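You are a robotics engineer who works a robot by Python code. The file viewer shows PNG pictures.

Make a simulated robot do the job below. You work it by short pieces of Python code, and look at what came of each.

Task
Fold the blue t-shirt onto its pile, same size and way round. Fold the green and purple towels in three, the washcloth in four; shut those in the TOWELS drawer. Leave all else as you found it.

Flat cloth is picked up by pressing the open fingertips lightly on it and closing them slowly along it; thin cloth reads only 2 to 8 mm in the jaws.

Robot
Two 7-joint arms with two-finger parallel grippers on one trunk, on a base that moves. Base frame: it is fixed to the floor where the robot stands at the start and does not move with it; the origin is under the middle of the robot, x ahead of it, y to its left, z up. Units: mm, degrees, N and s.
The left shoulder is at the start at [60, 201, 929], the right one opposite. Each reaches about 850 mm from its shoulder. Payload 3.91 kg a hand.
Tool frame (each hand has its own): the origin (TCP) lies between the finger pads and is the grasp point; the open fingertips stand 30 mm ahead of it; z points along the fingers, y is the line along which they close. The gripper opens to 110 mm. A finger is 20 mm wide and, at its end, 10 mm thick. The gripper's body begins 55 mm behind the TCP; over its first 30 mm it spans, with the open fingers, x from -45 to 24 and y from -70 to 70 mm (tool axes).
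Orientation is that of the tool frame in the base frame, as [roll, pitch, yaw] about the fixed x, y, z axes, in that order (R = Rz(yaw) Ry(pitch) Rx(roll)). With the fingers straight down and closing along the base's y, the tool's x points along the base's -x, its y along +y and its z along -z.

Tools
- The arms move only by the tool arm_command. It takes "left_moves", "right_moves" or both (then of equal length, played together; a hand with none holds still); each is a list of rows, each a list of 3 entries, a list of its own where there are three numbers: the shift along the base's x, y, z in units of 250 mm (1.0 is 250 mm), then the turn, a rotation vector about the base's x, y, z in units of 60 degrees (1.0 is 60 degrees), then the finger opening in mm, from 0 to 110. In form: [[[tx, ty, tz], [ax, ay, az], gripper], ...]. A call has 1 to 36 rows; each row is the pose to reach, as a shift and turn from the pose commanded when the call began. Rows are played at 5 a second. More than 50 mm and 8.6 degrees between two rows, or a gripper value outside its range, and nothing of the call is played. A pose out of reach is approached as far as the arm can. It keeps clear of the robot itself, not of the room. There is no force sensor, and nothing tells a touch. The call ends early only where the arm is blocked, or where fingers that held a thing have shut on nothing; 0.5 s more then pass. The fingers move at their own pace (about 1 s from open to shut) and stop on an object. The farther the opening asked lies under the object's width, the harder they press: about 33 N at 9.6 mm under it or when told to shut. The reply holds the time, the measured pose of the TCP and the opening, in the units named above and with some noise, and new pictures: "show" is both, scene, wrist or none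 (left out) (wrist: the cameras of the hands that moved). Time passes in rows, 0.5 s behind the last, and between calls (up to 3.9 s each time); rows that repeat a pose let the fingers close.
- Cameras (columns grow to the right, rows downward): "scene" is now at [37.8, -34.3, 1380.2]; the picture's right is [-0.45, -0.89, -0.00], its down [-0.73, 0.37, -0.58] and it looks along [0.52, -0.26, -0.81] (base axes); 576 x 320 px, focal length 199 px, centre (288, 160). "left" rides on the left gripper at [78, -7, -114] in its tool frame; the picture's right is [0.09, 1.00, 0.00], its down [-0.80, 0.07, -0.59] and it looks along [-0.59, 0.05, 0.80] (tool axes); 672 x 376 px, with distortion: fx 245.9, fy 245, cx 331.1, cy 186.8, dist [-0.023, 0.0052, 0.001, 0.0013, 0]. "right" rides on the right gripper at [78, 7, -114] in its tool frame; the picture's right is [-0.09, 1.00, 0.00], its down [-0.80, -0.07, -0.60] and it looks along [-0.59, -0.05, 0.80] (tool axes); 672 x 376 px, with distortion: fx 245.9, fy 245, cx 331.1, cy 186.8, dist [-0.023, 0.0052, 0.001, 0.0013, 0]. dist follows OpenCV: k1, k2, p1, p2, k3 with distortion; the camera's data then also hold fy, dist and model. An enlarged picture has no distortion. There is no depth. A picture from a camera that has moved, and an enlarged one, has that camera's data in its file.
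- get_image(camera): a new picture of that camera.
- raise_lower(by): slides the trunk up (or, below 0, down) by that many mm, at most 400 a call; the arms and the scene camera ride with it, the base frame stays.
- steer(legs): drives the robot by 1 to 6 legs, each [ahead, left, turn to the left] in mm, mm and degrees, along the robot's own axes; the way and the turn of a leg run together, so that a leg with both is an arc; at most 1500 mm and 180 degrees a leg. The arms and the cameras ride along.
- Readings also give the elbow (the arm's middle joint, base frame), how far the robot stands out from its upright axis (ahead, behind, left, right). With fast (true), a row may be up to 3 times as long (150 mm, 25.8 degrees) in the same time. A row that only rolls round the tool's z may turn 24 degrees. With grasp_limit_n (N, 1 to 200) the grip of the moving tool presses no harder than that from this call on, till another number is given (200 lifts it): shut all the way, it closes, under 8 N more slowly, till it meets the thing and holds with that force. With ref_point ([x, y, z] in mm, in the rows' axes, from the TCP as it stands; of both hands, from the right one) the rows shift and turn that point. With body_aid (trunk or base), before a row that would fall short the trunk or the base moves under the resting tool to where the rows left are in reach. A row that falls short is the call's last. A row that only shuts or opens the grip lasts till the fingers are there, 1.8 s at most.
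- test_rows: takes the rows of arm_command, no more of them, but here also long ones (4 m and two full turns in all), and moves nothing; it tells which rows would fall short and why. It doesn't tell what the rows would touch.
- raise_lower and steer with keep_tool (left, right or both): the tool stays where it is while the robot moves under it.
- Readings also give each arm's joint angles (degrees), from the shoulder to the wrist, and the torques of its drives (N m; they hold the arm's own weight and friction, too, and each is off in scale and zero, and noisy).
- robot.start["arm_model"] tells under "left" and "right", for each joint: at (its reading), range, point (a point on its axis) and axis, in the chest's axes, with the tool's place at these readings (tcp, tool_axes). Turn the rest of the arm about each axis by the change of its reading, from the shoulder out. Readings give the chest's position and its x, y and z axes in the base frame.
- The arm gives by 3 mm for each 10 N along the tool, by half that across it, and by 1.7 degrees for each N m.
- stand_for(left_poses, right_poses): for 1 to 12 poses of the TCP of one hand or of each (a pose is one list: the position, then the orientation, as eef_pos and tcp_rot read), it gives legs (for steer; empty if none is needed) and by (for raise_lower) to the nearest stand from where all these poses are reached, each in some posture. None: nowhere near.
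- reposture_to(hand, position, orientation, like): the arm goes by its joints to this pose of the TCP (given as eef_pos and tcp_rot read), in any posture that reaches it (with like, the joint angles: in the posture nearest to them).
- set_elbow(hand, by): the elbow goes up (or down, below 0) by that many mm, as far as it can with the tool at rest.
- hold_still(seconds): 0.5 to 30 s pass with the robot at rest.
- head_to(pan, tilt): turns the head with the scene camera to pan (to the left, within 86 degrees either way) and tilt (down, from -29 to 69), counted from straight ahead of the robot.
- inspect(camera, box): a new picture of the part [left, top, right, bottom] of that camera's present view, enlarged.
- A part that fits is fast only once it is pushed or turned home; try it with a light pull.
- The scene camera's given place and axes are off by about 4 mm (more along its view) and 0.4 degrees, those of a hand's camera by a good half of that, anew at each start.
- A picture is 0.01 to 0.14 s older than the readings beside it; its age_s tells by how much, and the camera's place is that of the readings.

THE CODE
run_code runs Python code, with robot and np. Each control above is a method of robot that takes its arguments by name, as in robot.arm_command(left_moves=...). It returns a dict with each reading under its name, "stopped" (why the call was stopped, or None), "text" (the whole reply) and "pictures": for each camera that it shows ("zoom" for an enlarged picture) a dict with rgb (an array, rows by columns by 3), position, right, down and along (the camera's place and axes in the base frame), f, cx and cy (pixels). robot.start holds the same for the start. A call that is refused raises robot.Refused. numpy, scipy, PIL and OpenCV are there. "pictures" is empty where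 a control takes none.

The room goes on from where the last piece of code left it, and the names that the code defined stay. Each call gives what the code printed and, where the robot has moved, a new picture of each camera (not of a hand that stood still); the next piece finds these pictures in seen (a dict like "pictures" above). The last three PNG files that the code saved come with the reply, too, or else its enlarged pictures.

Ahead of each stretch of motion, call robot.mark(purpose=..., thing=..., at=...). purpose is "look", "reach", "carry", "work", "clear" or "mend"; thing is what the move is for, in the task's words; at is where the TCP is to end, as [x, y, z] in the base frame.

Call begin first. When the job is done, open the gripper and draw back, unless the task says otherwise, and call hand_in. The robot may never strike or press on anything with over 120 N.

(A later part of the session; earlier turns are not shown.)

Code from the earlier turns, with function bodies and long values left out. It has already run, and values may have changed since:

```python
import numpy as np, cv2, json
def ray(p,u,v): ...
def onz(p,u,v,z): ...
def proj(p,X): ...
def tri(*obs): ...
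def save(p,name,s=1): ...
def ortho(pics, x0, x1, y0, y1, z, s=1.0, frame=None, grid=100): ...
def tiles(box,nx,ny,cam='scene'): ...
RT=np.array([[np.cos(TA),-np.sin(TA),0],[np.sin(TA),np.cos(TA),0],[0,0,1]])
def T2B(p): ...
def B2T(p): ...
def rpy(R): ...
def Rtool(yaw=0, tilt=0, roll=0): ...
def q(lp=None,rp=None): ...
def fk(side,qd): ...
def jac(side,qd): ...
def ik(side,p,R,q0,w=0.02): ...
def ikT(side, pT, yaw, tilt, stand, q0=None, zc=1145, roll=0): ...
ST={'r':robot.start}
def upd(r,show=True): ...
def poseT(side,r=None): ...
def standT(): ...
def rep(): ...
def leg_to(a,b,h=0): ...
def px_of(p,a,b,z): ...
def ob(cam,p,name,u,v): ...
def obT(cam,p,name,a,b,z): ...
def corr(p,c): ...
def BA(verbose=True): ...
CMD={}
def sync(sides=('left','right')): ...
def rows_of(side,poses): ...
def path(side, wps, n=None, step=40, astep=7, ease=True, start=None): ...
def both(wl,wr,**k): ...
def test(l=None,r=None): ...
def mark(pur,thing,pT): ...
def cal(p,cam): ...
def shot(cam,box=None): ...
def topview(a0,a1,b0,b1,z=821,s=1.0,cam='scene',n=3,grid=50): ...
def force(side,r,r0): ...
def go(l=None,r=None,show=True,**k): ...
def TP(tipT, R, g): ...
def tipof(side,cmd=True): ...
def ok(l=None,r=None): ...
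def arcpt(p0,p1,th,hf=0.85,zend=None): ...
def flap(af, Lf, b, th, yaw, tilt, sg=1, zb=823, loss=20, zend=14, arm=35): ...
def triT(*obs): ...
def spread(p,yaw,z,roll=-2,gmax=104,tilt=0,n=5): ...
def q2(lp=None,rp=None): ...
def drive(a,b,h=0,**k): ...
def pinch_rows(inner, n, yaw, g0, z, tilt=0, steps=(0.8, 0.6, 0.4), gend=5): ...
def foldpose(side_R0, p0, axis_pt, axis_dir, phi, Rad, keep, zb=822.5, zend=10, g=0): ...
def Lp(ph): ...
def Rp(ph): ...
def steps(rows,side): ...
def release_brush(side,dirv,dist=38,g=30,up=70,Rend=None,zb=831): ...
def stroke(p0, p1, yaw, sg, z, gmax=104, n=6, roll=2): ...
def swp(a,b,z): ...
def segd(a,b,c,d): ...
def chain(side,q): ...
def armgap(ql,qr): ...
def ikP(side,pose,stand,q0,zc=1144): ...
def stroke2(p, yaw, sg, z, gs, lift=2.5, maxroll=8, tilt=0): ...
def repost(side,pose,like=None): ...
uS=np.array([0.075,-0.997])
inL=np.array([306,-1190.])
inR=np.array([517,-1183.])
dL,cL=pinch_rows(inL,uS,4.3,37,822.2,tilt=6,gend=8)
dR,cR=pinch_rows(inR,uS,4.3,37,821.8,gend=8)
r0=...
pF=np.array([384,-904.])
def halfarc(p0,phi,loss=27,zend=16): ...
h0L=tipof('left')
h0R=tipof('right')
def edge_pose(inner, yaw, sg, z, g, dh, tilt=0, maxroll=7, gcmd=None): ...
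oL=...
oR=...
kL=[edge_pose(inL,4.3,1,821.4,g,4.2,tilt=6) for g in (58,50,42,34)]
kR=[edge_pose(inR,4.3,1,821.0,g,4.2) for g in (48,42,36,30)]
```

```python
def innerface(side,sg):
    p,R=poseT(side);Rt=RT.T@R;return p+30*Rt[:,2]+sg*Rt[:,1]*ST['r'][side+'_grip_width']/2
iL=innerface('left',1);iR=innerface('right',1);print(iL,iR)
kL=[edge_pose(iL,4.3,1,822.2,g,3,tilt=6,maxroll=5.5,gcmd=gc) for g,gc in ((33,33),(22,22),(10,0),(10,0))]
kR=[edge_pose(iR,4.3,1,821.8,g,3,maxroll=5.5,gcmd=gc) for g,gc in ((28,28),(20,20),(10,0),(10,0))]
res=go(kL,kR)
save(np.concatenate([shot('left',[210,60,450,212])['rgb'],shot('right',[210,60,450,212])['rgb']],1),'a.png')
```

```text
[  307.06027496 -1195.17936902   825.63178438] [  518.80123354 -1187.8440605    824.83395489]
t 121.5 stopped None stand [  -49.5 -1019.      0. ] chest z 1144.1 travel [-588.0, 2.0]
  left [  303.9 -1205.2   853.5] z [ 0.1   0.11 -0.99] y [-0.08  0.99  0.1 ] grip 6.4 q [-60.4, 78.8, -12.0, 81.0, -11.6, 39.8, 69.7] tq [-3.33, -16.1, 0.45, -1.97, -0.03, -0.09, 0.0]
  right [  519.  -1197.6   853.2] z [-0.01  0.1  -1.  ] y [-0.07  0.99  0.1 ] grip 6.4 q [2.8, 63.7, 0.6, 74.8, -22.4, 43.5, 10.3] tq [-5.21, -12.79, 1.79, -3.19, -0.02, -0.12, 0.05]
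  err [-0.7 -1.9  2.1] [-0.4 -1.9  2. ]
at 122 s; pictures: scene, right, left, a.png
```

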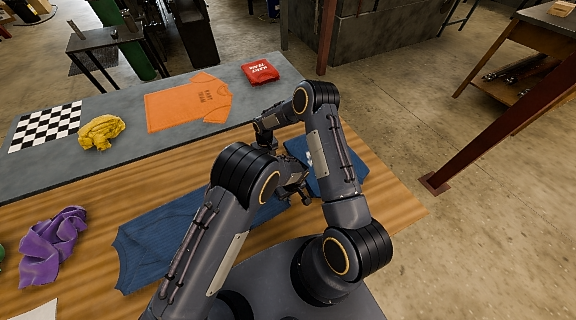

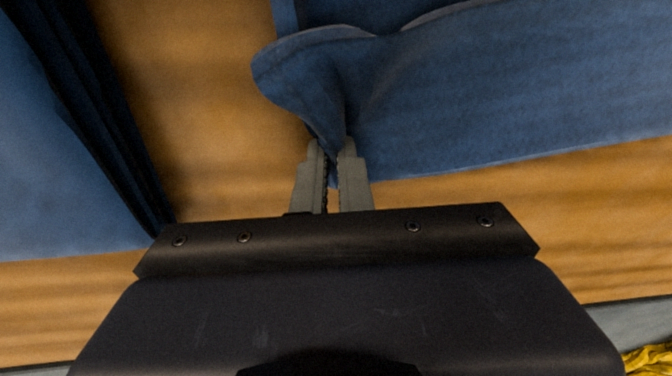

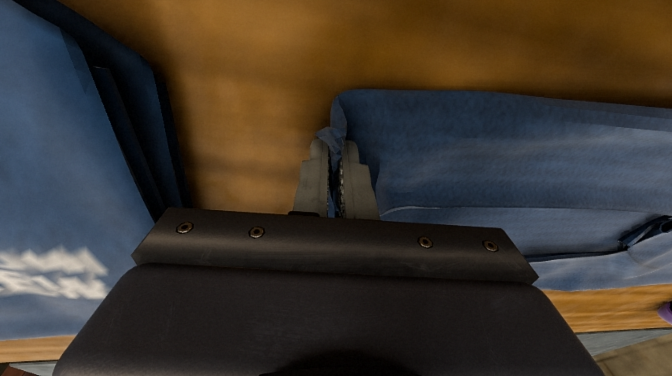

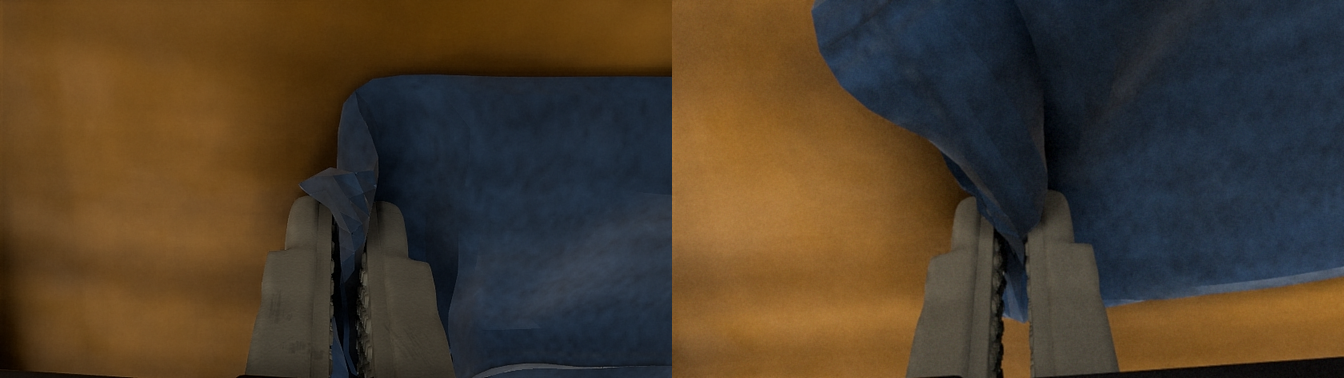

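```python
h0L=np.array([306,-1194.]);h0R=np.array([518,-1187.])
def HL(ph,tl=6,rl=0): return TP(halfarc(h0L,ph),Rtool(4.3,tl,rl),0)
def HR(ph,tl=0,rl=0): return TP(halfarc(h0R,ph),Rtool(4.3,tl,rl),0)
phs=[3,9,17,26,35,44,53,62,71,79,85]
l=[HL(p,6,max(0,5-p/4)) for p in phs];r_=[HR(p,min(6,p/8),max(0,5-p/4)) for p in phs]
print(steps(l,'left'),steps(r_,'right'))
if ok(l,r_):
    mark('work','blue t-shirt',HL(180)[0]);go(l,r_)
    save(shot('scene',[90,60,350,300]),'a.png',2)
```

```text
(np.float64(42.5), np.float64(2.0)) (np.float64(43.8), np.float64(2.2))
every row is in reach
t 125.1 stopped None stand [  -49.5 -1019.      0. ] chest z 1144.1 travel [-588.0, 2.0]
  left [ 282.7 -936.5 1126.9] z [ 0.1   0.01 -0.99] y [-0.08  1.   -0.  ] grip 6.2 q [-52.0, 11.2, -19.2, 118.4, -19.8, 58.8, 47.8] tq [-2.17, -4.92, 1.78, -5.37, -0.18, -0.24, -0.05]
  right [ 494.6 -921.  1135. ] z [ 0.1   0.   -0.99] y [-0.07  1.   -0.  ] grip 6.2 q [-37.1, 57.5, 0.1, 51.4, -19.8, 79.1, 37.2] tq [-4.83, -16.5, 1.72, -6.29, -0.07, -0.19, -0.03]
  err [-0.7 -1.1 -0.4] [-0.1 -0.8 -0.8]
at 126 s; pictures: scene, right, left, a.png
```

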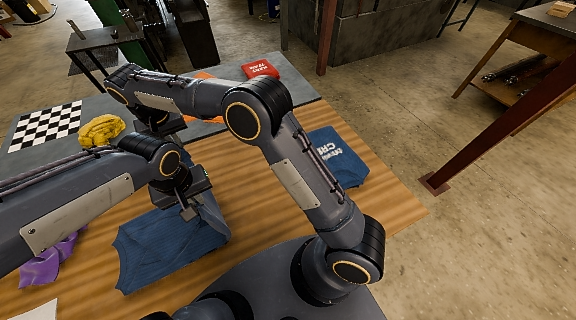

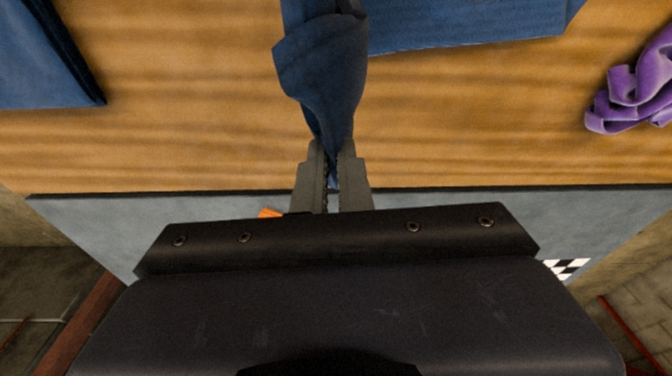

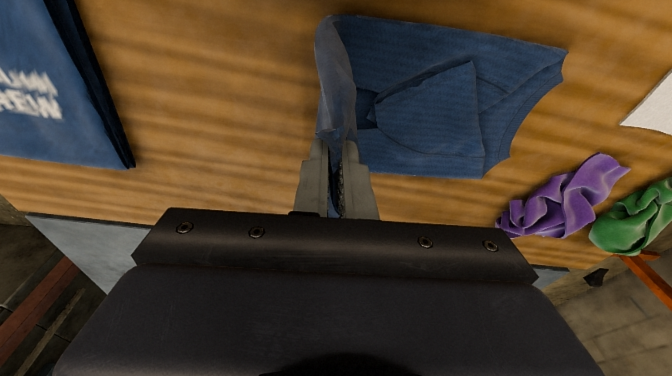

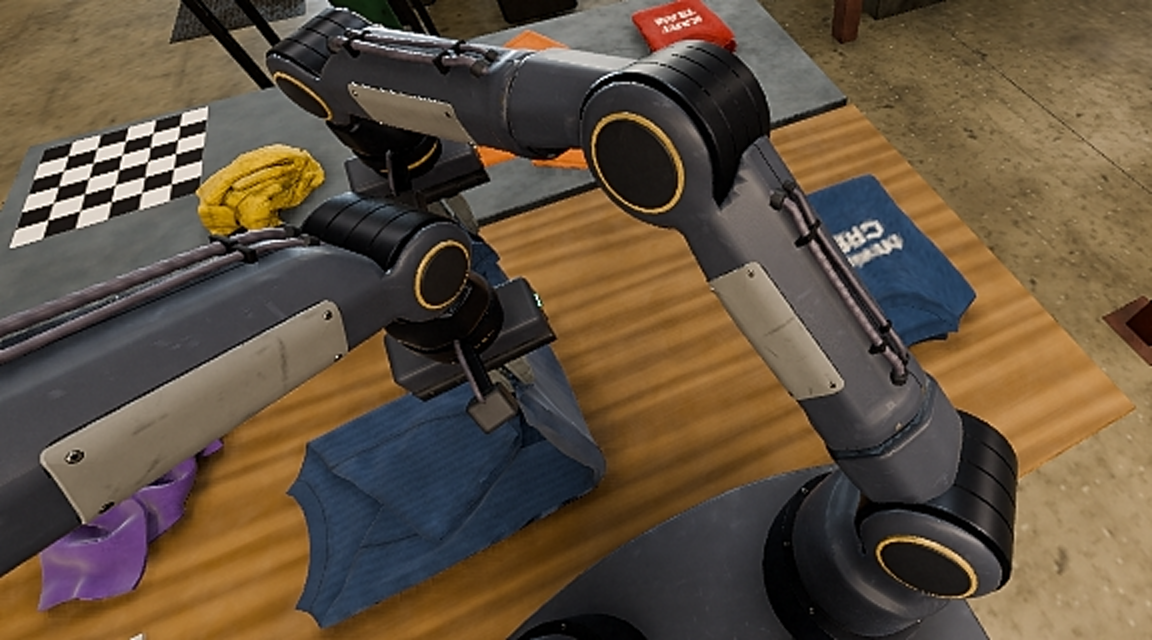

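```python
keepL,keepR=CMD['left'],CMD['right']
drive(-50,-810,0,keep_tool='both')
print(poseT('left')[0]-keepL[0],poseT('right')[0]-keepR[0])
save(topview(150,650,-1050,-450,s=1.6,cam='left'),'a.png')
phs=[93,102,111,120,129,138,147,156,164,171,176,180]
l=[HL(p,np.interp(p,[85,180],[6,0])) for p in phs];r_=[HR(p,np.interp(p,[85,180],[6,0])) for p in phs]
print(steps(l,'left'),steps(r_,'right'));ok(l,r_)
```

```text
t 130.4 stopped None stand [ -51.7 -813.7    0. ] chest z 1144.1 travel [-588.0, 2.0]
  left [ 282.6 -937.6 1126.7] z [ 0.1   0.01 -0.99] y [-0.08  1.    0.  ] grip 6.2 q [-63.0, 38.6, -10.0, 92.0, -11.9, 63.6, 64.2] tq [-2.39, -12.44, 1.2, -5.14, -0.22, -0.33, -0.03]
  right [ 494.5 -921.9 1135.4] z [ 0.1   0.01 -0.99] y [-0.07  1.   -0.  ] grip 6.2 q [-19.0, 36.2, -0.8, 76.5, -21.6, 69.2, 21.2] tq [-4.76, -12.7, 2.5, -6.25, -0.03, -0.18, 0.0]
[-0.75786067 -2.27141233 -0.55925318] [-0.23685538 -1.66018826 -0.35749752]
(np.float64(42.4), np.float64(0.6)) (np.float64(43.8), np.float64(0.6))
every row is in reach
at 131 s; pictures: scene, a.png
```

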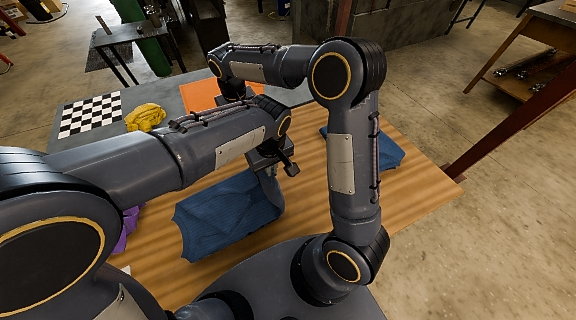

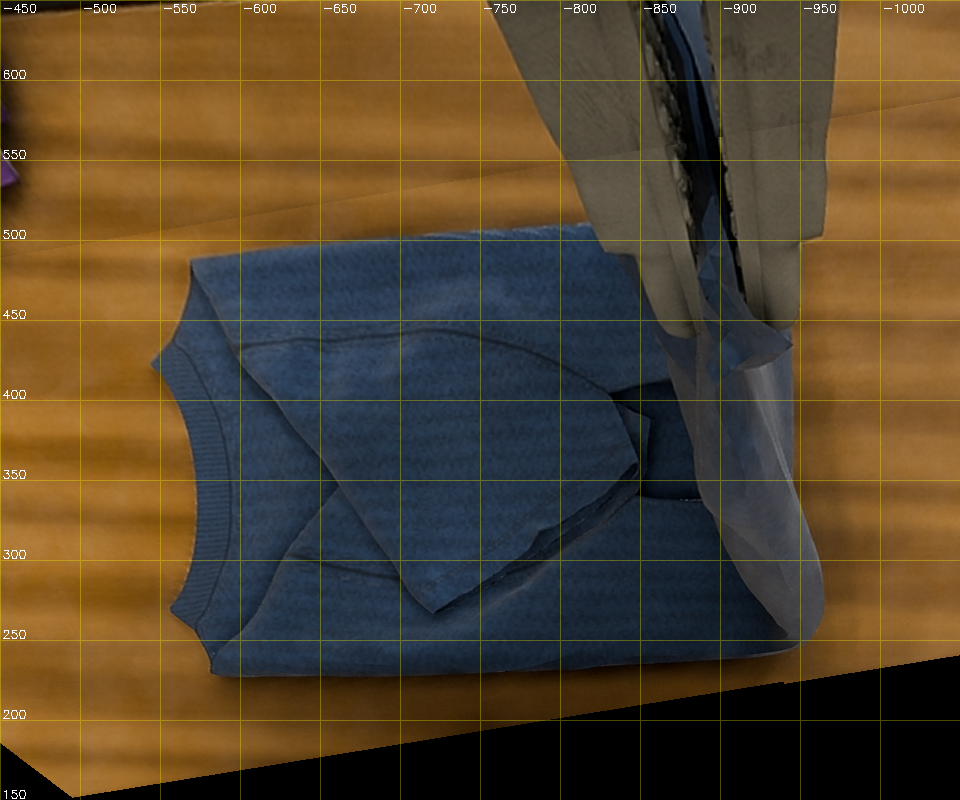

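```python
mark('work','blue t-shirt',l[-1][0]);go(l,r_)
save(topview(150,650,-1050,-450,s=1.8),'a.png')
```

```text
t 133.7 stopped None stand [ -51.8 -813.8    0. ] chest z 1144.1 travel [-588.0, 2.0]
  left [ 265.  -654.3  870.3] z [-0.  0. -1.] y [-0.08  1.    0.  ] grip 6.2 q [-25.3, 49.8, -23.7, 131.7, -25.1, 4.8, 38.4] tq [-3.25, -11.91, 0.8, -0.39, -0.16, 0.05, -0.16]
  right [ 476.1 -630.3  870.6] z [-0.  0. -1.] y [-0.08  1.    0.  ] grip 6.2 q [-35.8, 88.6, 0.5, 42.0, -18.7, 62.7, 42.1] tq [-5.43, -18.55, 1.68, -5.45, 0.06, 0.03, -0.05]
  err [-0.5  1.8  0.3] [-0.1  1.   0.6]
at 136 s; pictures: scene, right, left, a.png
```

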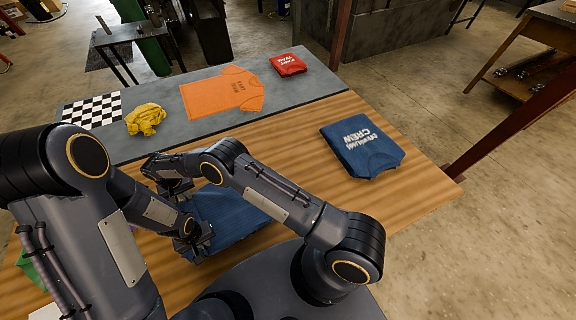

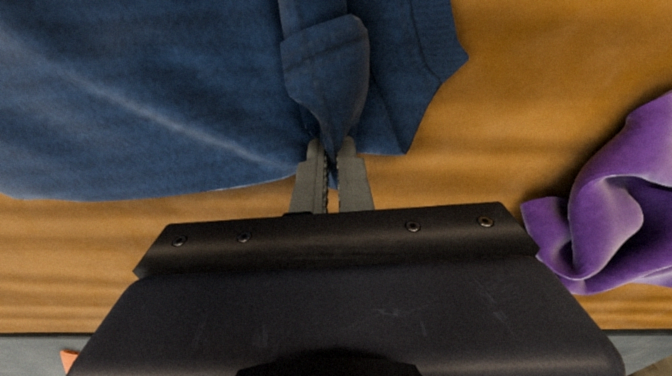

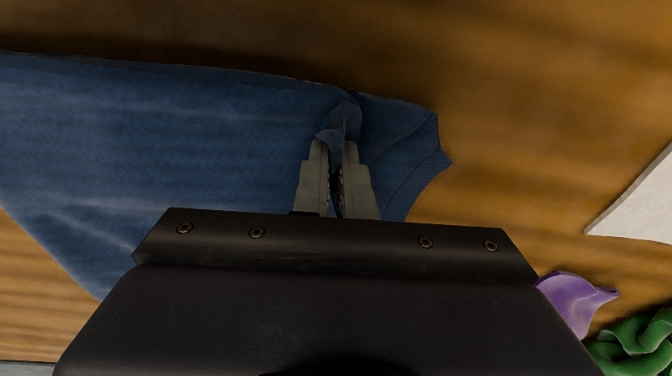

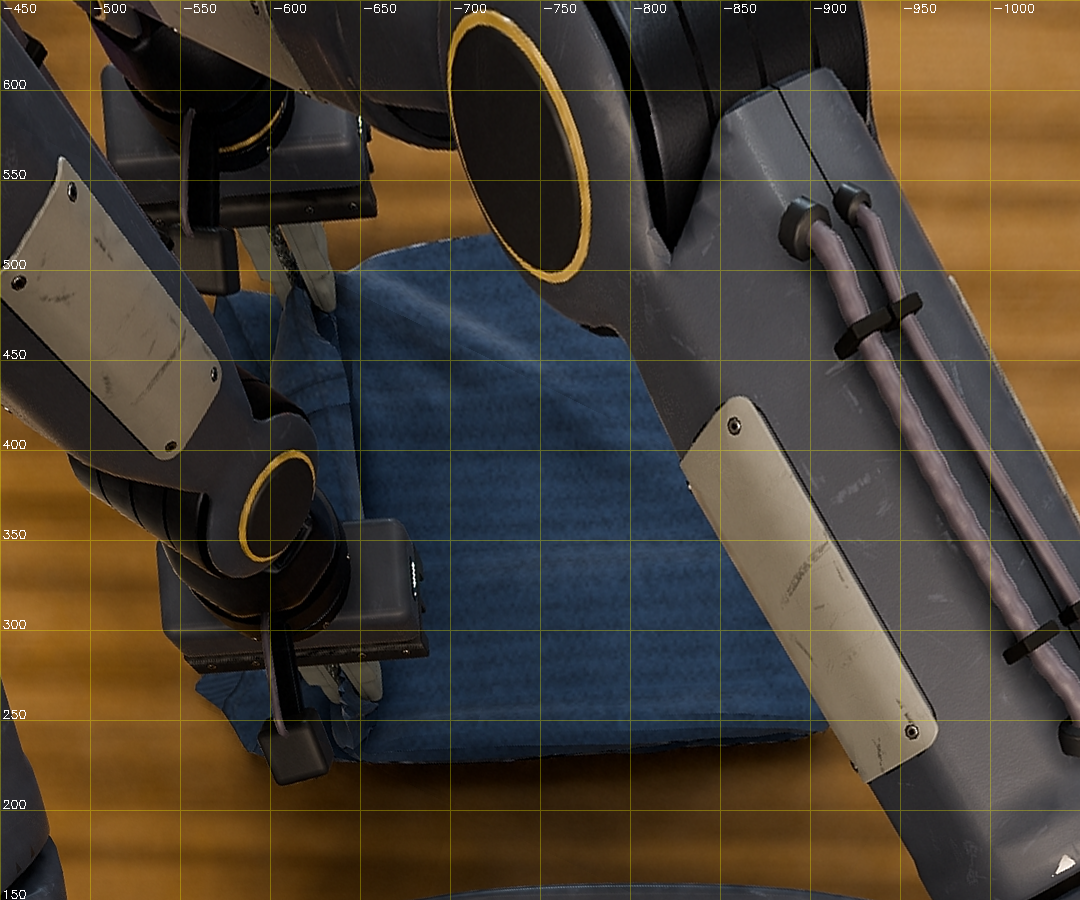

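```python
save(topview(180,600,-1020,-500,z=832,s=1.8,cam='left'),'a.png')
save(topview(180,600,-1020,-500,z=832,s=1.8,cam='right'),'b.png')
```

```text
at 138 s; pictures: a.png, b.png
```

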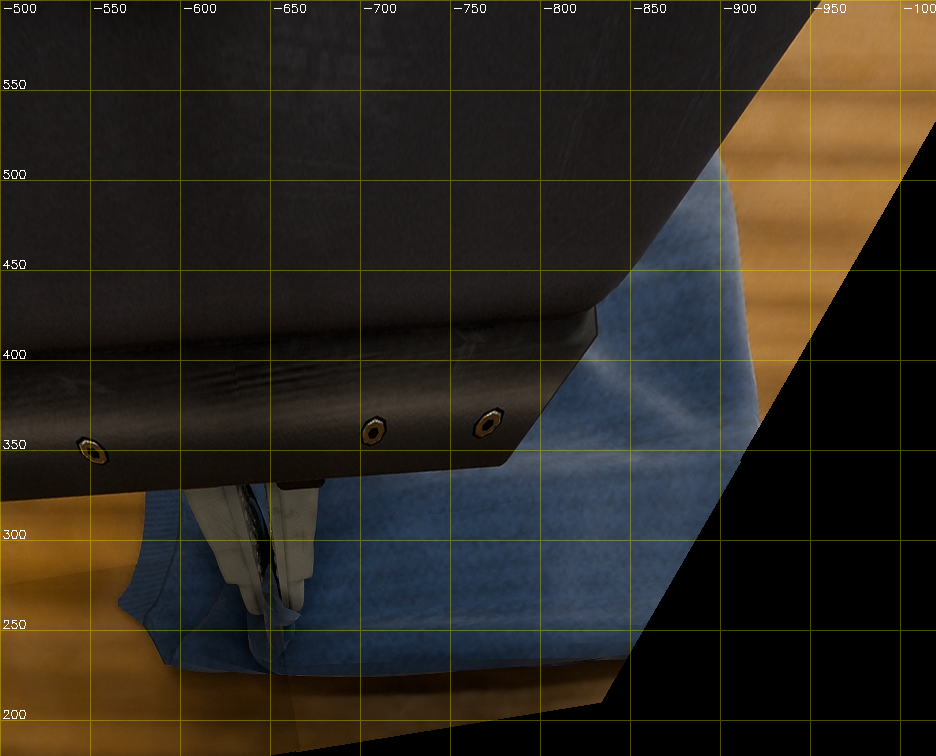

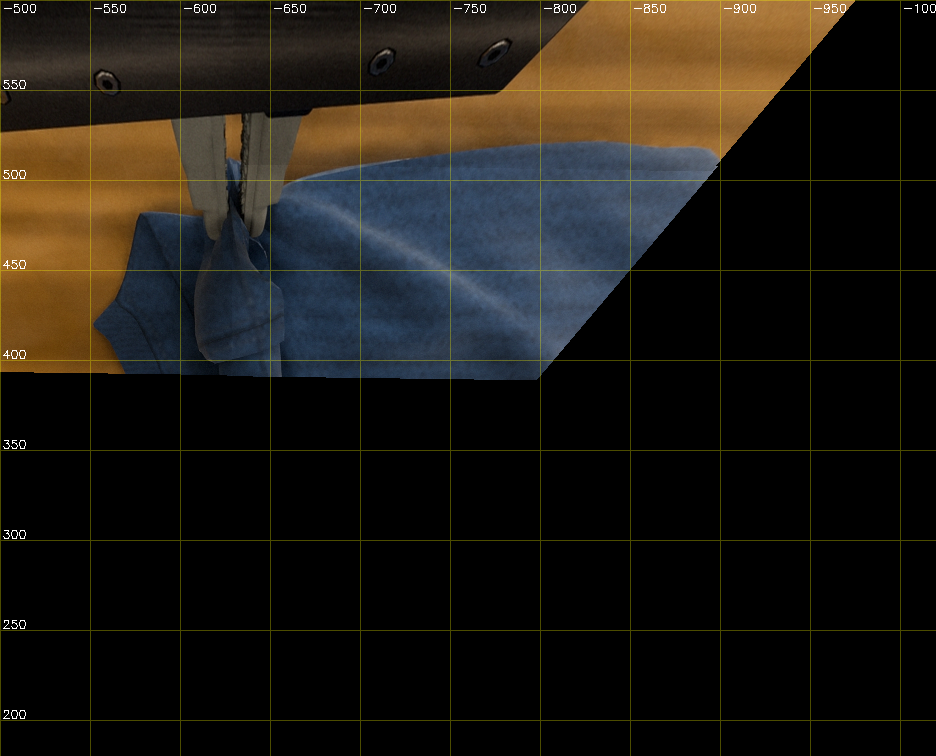

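```python
tl=tipof('left');tr=tipof('right');vS=-np.array([*uS,0])
l=[TP(tl+vS*5,Rtool(4.3),0),TP(tl+vS*12,Rtool(4.3),26),TP(tl+vS*12,Rtool(4.3),26),TP(tl+vS*12+[0,0,22],Rtool(4.3),26),TP(tl+vS*5+[0,0,48],Rtool(4.3,0,2),26),TP(tl-vS*20+[0,0,55],Rtool(4.3,0,5),12),TP(tl-vS*40+[0,0,50],Rtool(4.3,0,8),12)]
r_=[TP(tr+vS*3,Rtool(4.3),0),TP(tr+vS*10,Rtool(4.3),26),TP(tr+vS*10,Rtool(4.3),26),TP(tr+vS*10+[0,0,22],Rtool(4.3),26),TP(tr+vS*5+[0,0,48],Rtool(4.3,0,2),26),TP(tr-vS*20+[0,0,55],Rtool(4.3,0,5),12),TP(tr-vS*40+[0,0,50],Rtool(4.3,0,8),12)]
if ok(l,r_):
    mark('clear','blue t-shirt',l[-1][0]);go(l,r_)
    save(topview(180,560,-800,-500,z=835,s=2.2,cam='left',grid=20),'a.png')
    save(topview(180,560,-800,-500,z=835,s=2.2,cam='right',grid=20),'b.png')
```

```text
every row is in reach
t 140.7 stopped None stand [ -51.8 -813.8    0. ] chest z 1144.1 travel [-588.0, 2.0]
  left [ 268.6 -698.3  919.2] z [-0.01  0.14 -0.99] y [-0.07  0.99  0.14] grip 11.5 q [-42.9, 45.9, -25.0, 128.3, -20.7, 21.8, 47.6] tq [-2.84, -11.76, 0.33, -1.83, -0.21, 0.07, -0.09]
  right [ 478.9 -674.2  919.7] z [-0.01  0.14 -0.99] y [-0.08  0.99  0.14] grip 12.0 q [-29.8, 74.5, 3.2, 59.6, -16.5, 53.8, 37.2] tq [-5.55, -17.56, 2.53, -5.23, 0.16, -0.1, 0.02]
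  err [-0.2  1.8 -0.5] [-0.6  1.1 -0. ]
at 141 s; pictures: scene, right, left, a.png, b.png
```

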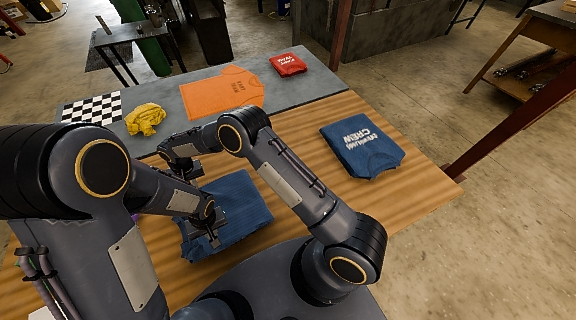

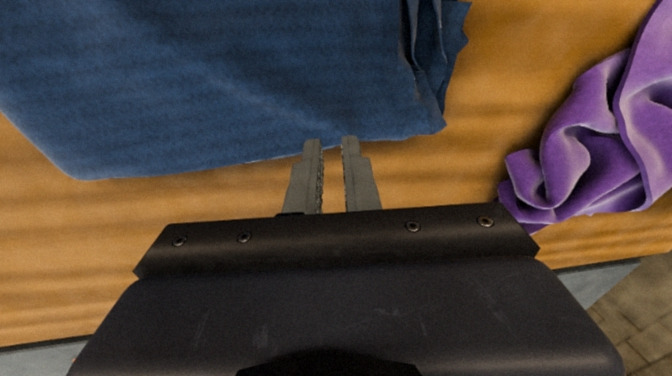

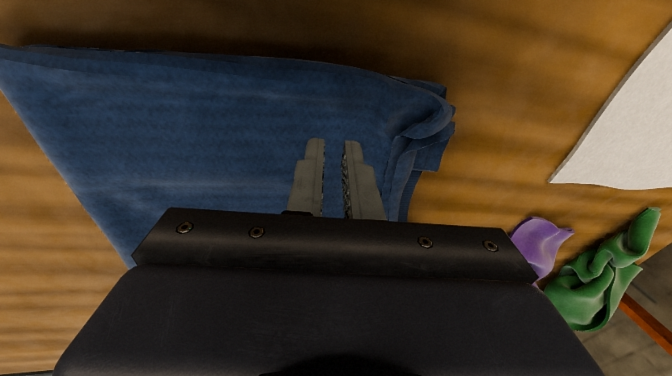

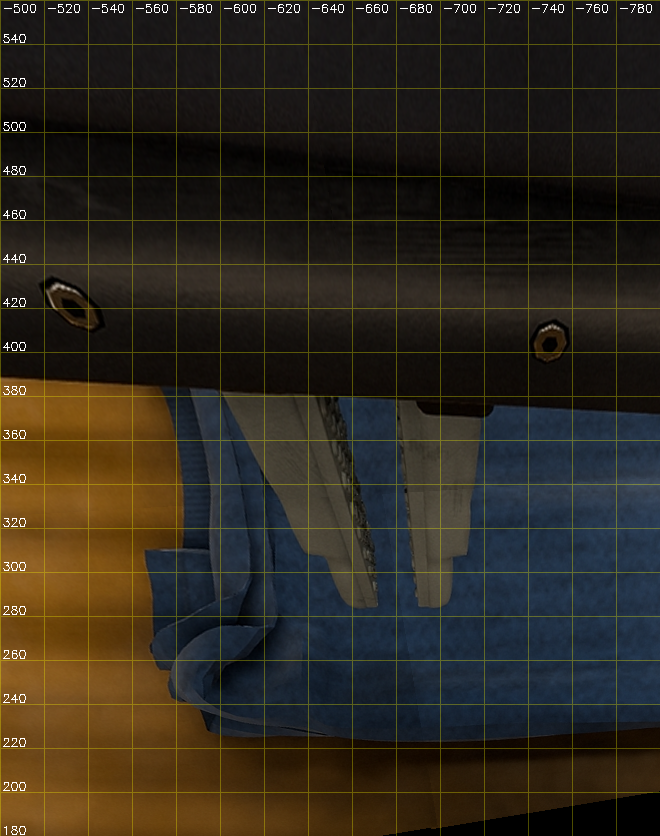

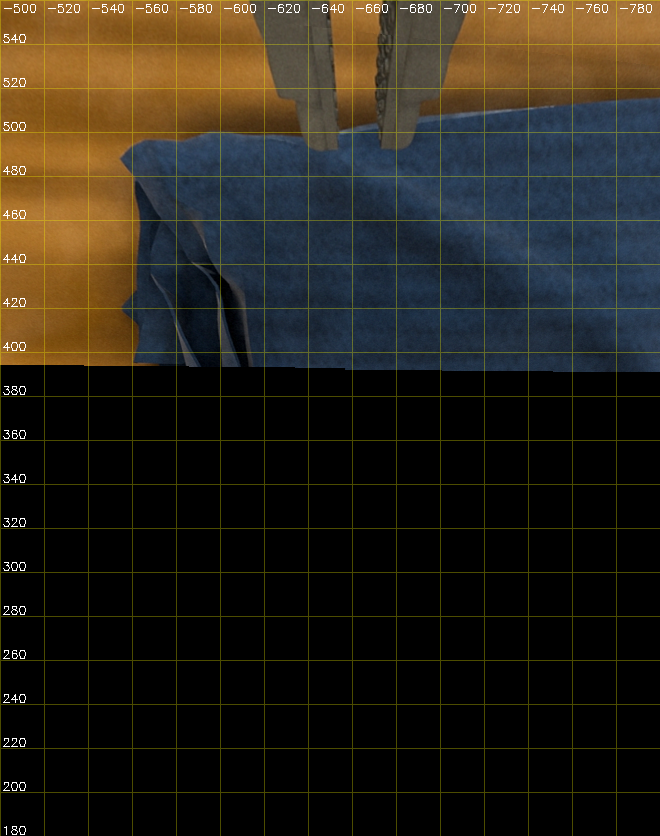

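```python
l,r_=both([TP([282,-905,895],Rtool(4.3,3,8),56)],[TP([480,-888,895],Rtool(4.3,0,8),56)],step=40)
if ok(l,r_):
    mark('reach','blue t-shirt',l[-1][0]);go(l,r_)
    save(topview(180,600,-1020,-500,z=830,s=1.8,cam='left'),'a.png')
    save(topview(180,600,-1020,-500,z=830,s=1.8,cam='right'),'b.png')
    save(topview(150,650,-1050,-450,z=828,s=1.8),'c.png')
```

```text
every row is in reach
t 143.2 stopped None stand [ -51.8 -813.8    0. ] chest z 1143.2 travel [-588.0, 2.0]
  left [ 281.2 -907.9  924.7] z [ 0.04  0.14 -0.99] y [-0.08  0.99  0.14] grip 56.6 q [-60.5, 61.4, -15.4, 100.3, -9.1, 40.3, 62.6] tq [-2.88, -16.12, -0.07, -2.58, -0.19, -0.11, -0.11]
  right [ 480.2 -890.4  924.5] z [-0.01  0.14 -0.99] y [-0.08  0.99  0.14] grip 56.3 q [-8.5, 55.4, 2.8, 84.5, -20.1, 44.5, 20.8] tq [-5.63, -14.54, 3.06, -4.52, 0.17, 0.0, 0.05]
  err [0.4 1.4 0. ] [-0.1  1.8 -0.2]
at 143 s; pictures: scene, right, left, a.png, b.png, c.png
```

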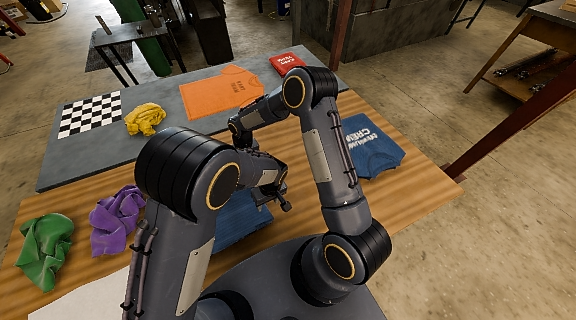

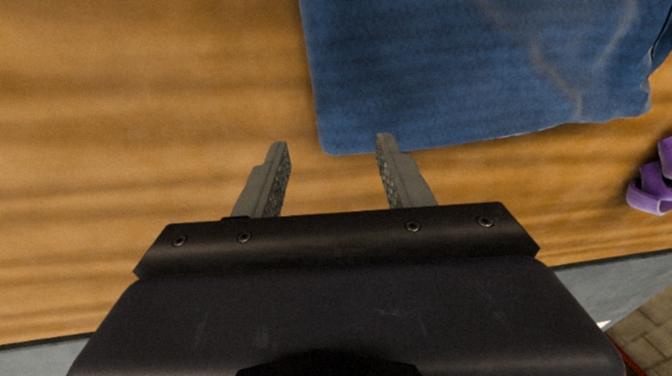

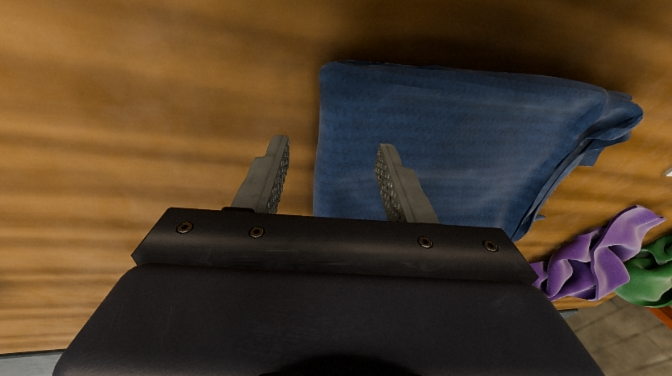

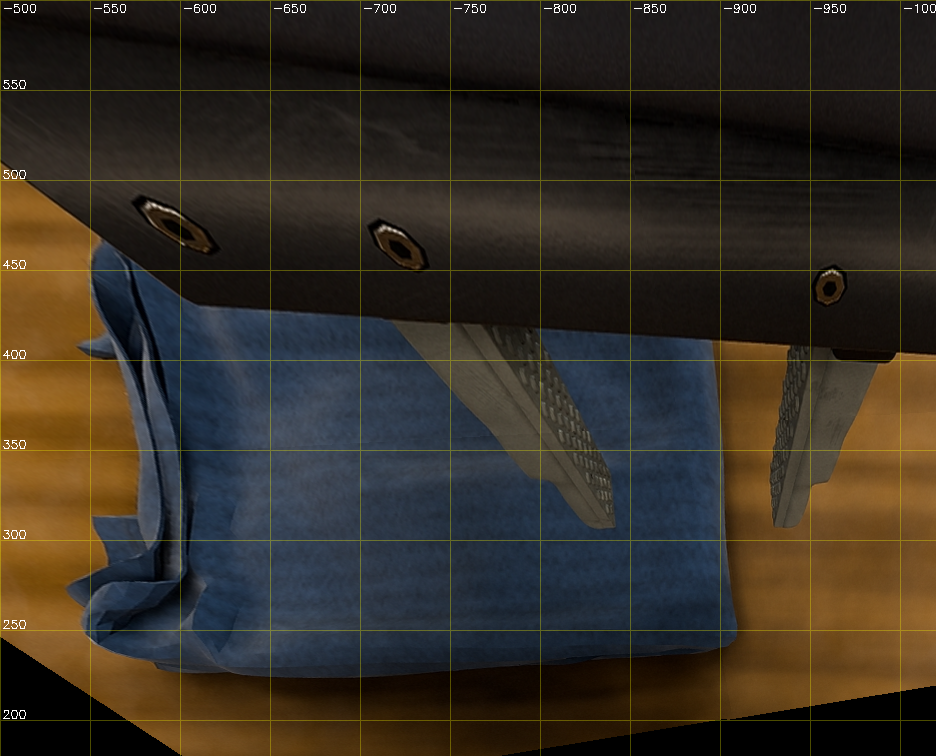

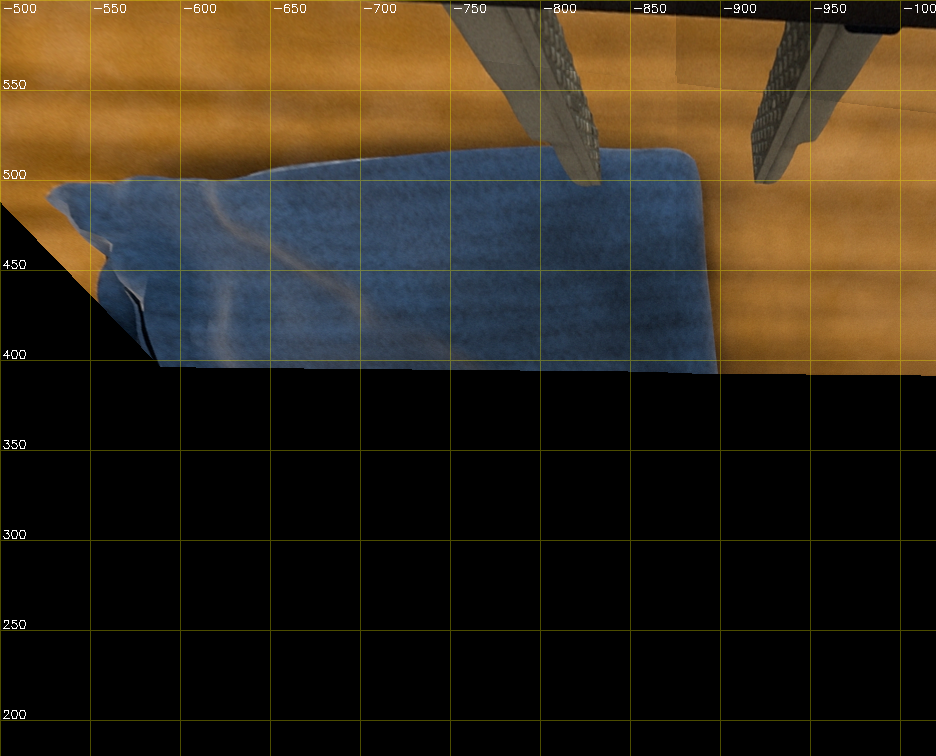

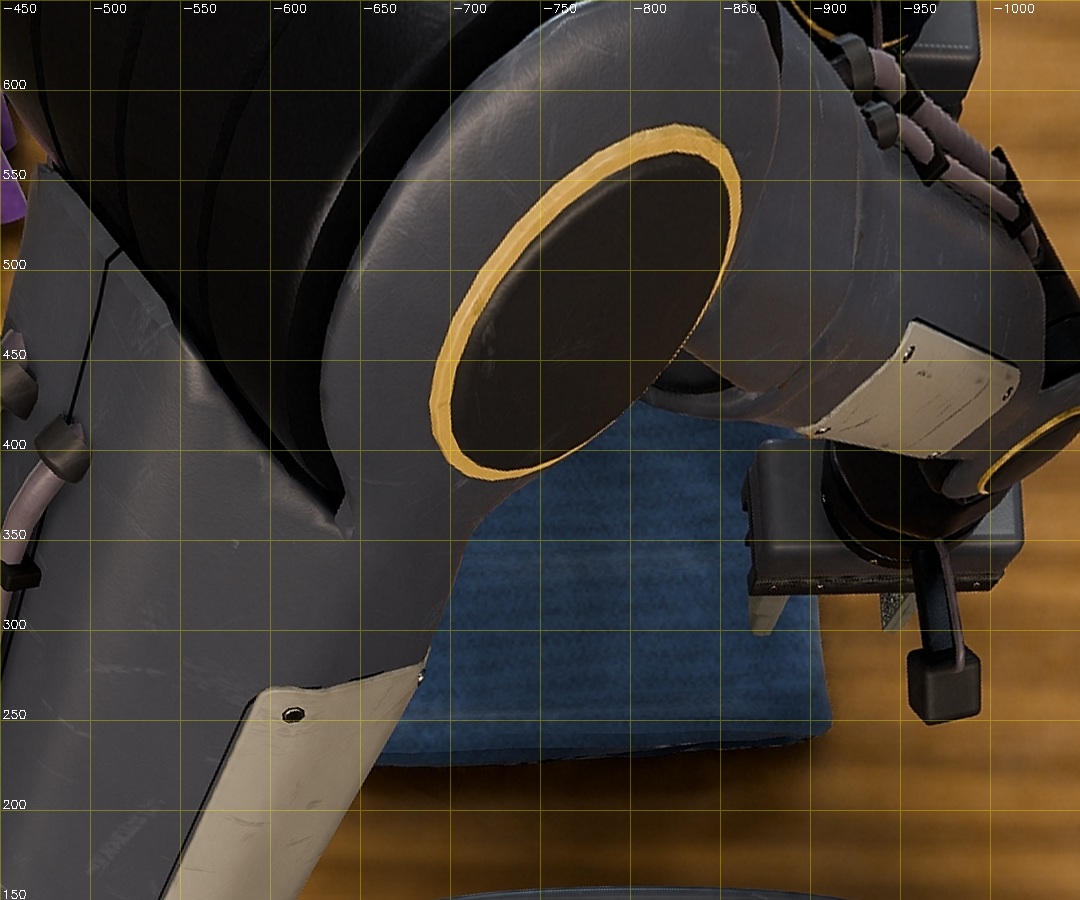

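```python
inL=np.array([277,-906+35.]);inR=np.array([482,-891+35.])
def EL(z,g,gc=None,mr=19): return edge_pose(inL,4.3,1,z,g,8.8,tilt=3,maxroll=mr,gcmd=gc)
def ER(z,g,gc=None,mr=19): return edge_pose(inR,4.3,1,z,g,8.8,maxroll=mr,gcmd=gc)
l,r_=both([EL(850,50)],[ER(850,50)],step=25)
l+=[EL(836,50),EL(829,50),EL(826.2,50),EL(826.2,50)];r_+=[ER(836,50),ER(829,50),ER(826,50),ER(826,50)]
kL=[EL(826.2,g) for g in (43,36,29,22)]+[EL(826.5,13,0)]*2;kR=[ER(826,g) for g in (43,36,29,22)]+[ER(826.3,13,0)]*2
if ok(l+kL,r_+kR):
    r0=ST['r'];res=go(l,r_)
    print(force('left',res,r0),force('right',res,r0),innerface('left',1),innerface('left',-1),innerface('right',1),innerface('right',-1))
    save(np.concatenate([shot('left',[210,60,450,212])['rgb'],shot('right',[210,60,450,212])['rgb']],1),'a.png')
```

```text
every row is in reach
t 144.7 stopped None stand [ -51.8 -813.8    0. ] chest z 1143.8 travel [-588.0, 2.0]
  left [ 277.9 -900.6  855.8] z [ 0.04  0.17 -0.98] y [-0.08  0.98  0.17] grip 49.6 q [-59.6, 71.9, -16.0, 98.8, -9.3, 32.8, 64.3] tq [-1.49, -12.0, 0.91, -0.37, -0.1, -0.19, -0.16]
  right [ 484.4 -883.9  855.4] z [-0.01  0.17 -0.99] y [-0.08  0.98  0.17] grip 50.0 q [-6.0, 64.8, 2.2, 81.1, -20.4, 37.7, 19.2] tq [-4.38, -10.35, 1.31, -2.8, -0.08, -0.52, 0.04]
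  err [-0.   0.3  4.5] [0.2 1.9 4.3]
[ -1.7   1.2 -10. ] [ 0.7  0.1 -9.8] [ 277.17293934 -871.07284002  830.49847128] [ 281.22254782 -919.7832988   822.0692438 ] [ 482.18798442 -854.26098229  830.04116904] [ 485.98375516 -903.39977209  821.61671289]
at 145 s; pictures: scene, right, left, a.png
```

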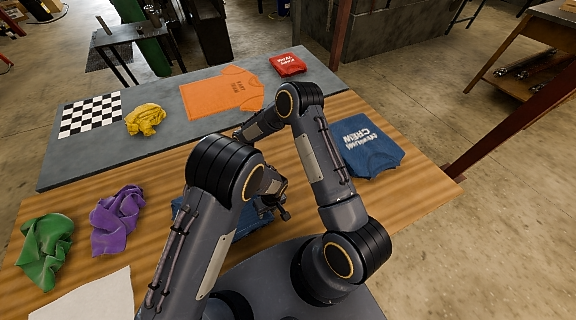

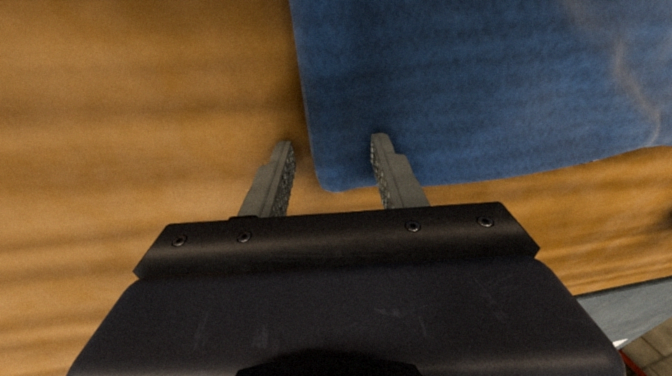

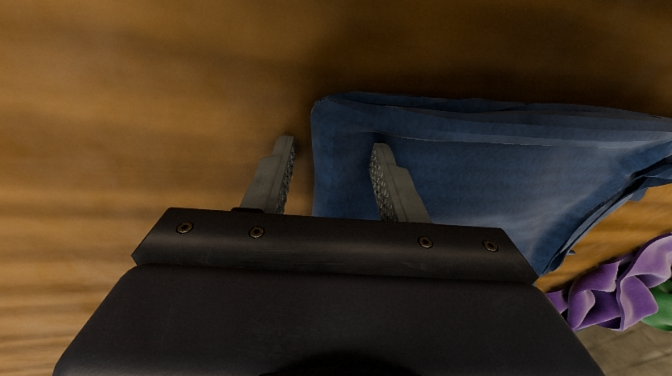

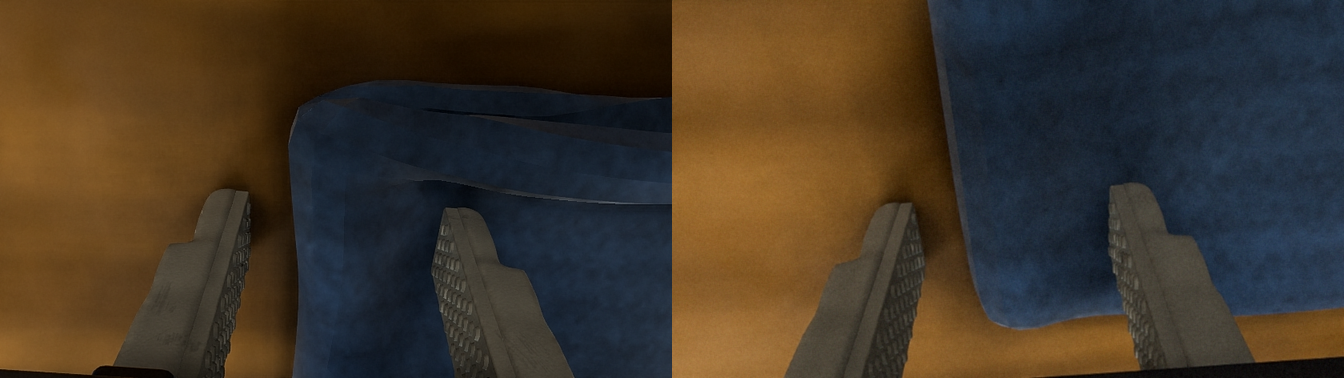

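```python
kL=[EL(826.8,g,mr=11.5) for g in (43,36,29,22)]+[EL(827.2,13,0,mr=11.5)]*2;kR=[ER(826.5,g,mr=11.5) for g in (43,36,29,22)]+[ER(827,13,0,mr=11.5)]*2
mark('work','blue t-shirt',kL[-1][0]);res=go(kL,kR)
save(np.concatenate([shot('left',[210,60,450,212])['rgb'],shot('right',[210,60,450,212])['rgb']],1),'a.png')
```

```text
t 147.0 stopped None stand [ -51.7 -813.7    0. ] chest z 1143.3 travel [-588.0, 2.0]
  left [ 277.7 -883.5  858.3] z [ 0.04  0.2  -0.98] y [-0.08  0.98  0.19] grip 8.8 q [-59.6, 70.7, -17.1, 101.4, -9.9, 32.3, 63.9] tq [-2.74, -12.42, 0.08, -0.24, 0.06, 0.25, -0.03]
  right [ 483.6 -866.9  857. ] z [-0.02  0.2  -0.98] y [-0.07  0.98  0.2 ] grip 9.0 q [-6.2, 65.2, 3.7, 80.7, -19.2, 37.6, 19.3] tq [-5.51, -13.64, 2.87, -2.74, 0.15, -0.3, 0.03]
  err [ 1.2 -0.   3. ] [0.7 1.4 1.9]
at 147 s; pictures: scene, right, left, a.png
```

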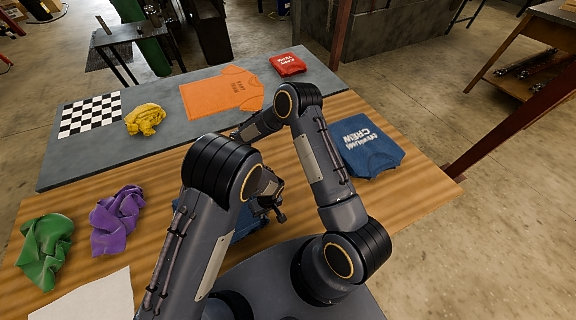

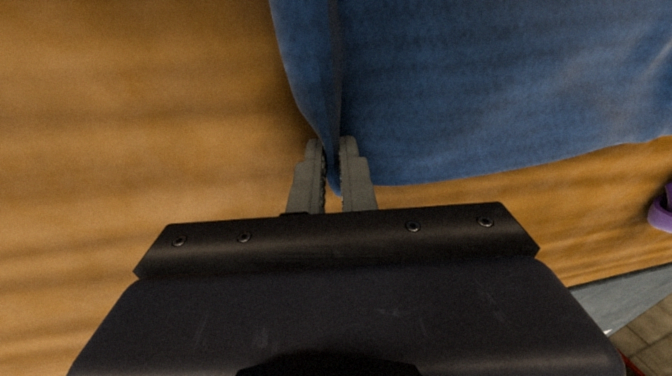

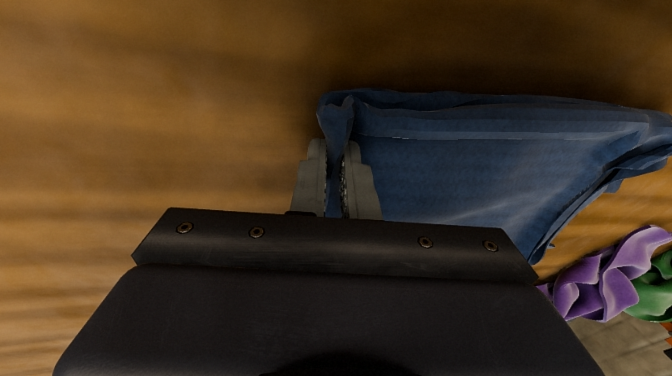

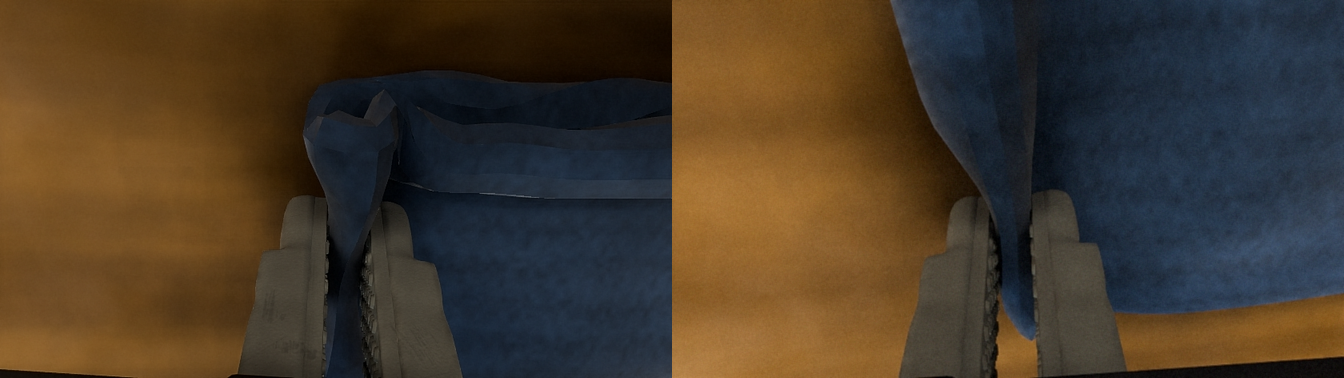

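```python
tl=tipof('left',False);tr=tipof('right',False);SEP=np.linalg.norm((tr-tl)[:2]);mid0=(tl+tr)/2;print(tl,tr,SEP)
def pair(mid,yaw,roll=0,sep=None,g=0,tl_=0,tr_=0):
    sep=sep or SEP;e=np.array([np.cos(np.radians(yaw)),np.sin(np.radians(yaw)),0]);m=np.array(mid,float)
    return TP(m-e*sep/2,Rtool(yaw,tl_,roll),g),TP(m+e*sep/2,Rtool(yaw,tr_,roll),g)
W=[pair([mid0[0],mid0[1]+5,870],4.3,10,tl_=3),pair([376,-800,1020],4.3,3),pair([370,-740,1150],4.3,0),pair([362,-735,1215],-8,0,SEP+2),pair([350,-775,1225],-50,0,SEP+3),pair([340,-813,1225],-90,0,SEP+3)]
l,r_=both([w[0] for w in W],[w[1] for w in W],step=32,astep=6)
print(len(l))
if ok(l,r_):
    mark('carry','blue t-shirt',l[-1][0]);go(l,r_)
    save(shot('scene',[100,60,360,300]),'a.png',2)
```

```text
[ 278.9741548  -877.5862739   828.91003498] [ 483.13511775 -860.83351305  827.63402306] 204.8471473837361
27
every row is in reach
t 153.6 stopped None stand [ -51.8 -813.8    0. ] chest z 1144.2 travel [-588.0, 2.0]
  left [ 339.9 -707.3 1255.1] z [-0. -0. -1.] y [ 1. -0. -0.] grip 8.3 q [-44.9, 13.9, -17.3, 88.4, -13.5, 87.8, -60.6] tq [-3.13, -7.36, 2.26, -5.67, -0.35, 0.11, -0.05]
  right [ 340.  -915.7 1254.8] z [-0.01 -0.   -1.  ] y [ 1.    0.   -0.01] grip 7.8 q [-43.9, 14.5, -15.5, 87.9, -13.6, 88.3, 120.0] tq [-2.37, -5.83, 1.72, -6.47, -0.07, 0.02, 0.02]
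  err [-0.1  1.7  0.1] [ 0.   1.3 -0.2]
at 154 s; pictures: scene, right, left, a.png
```

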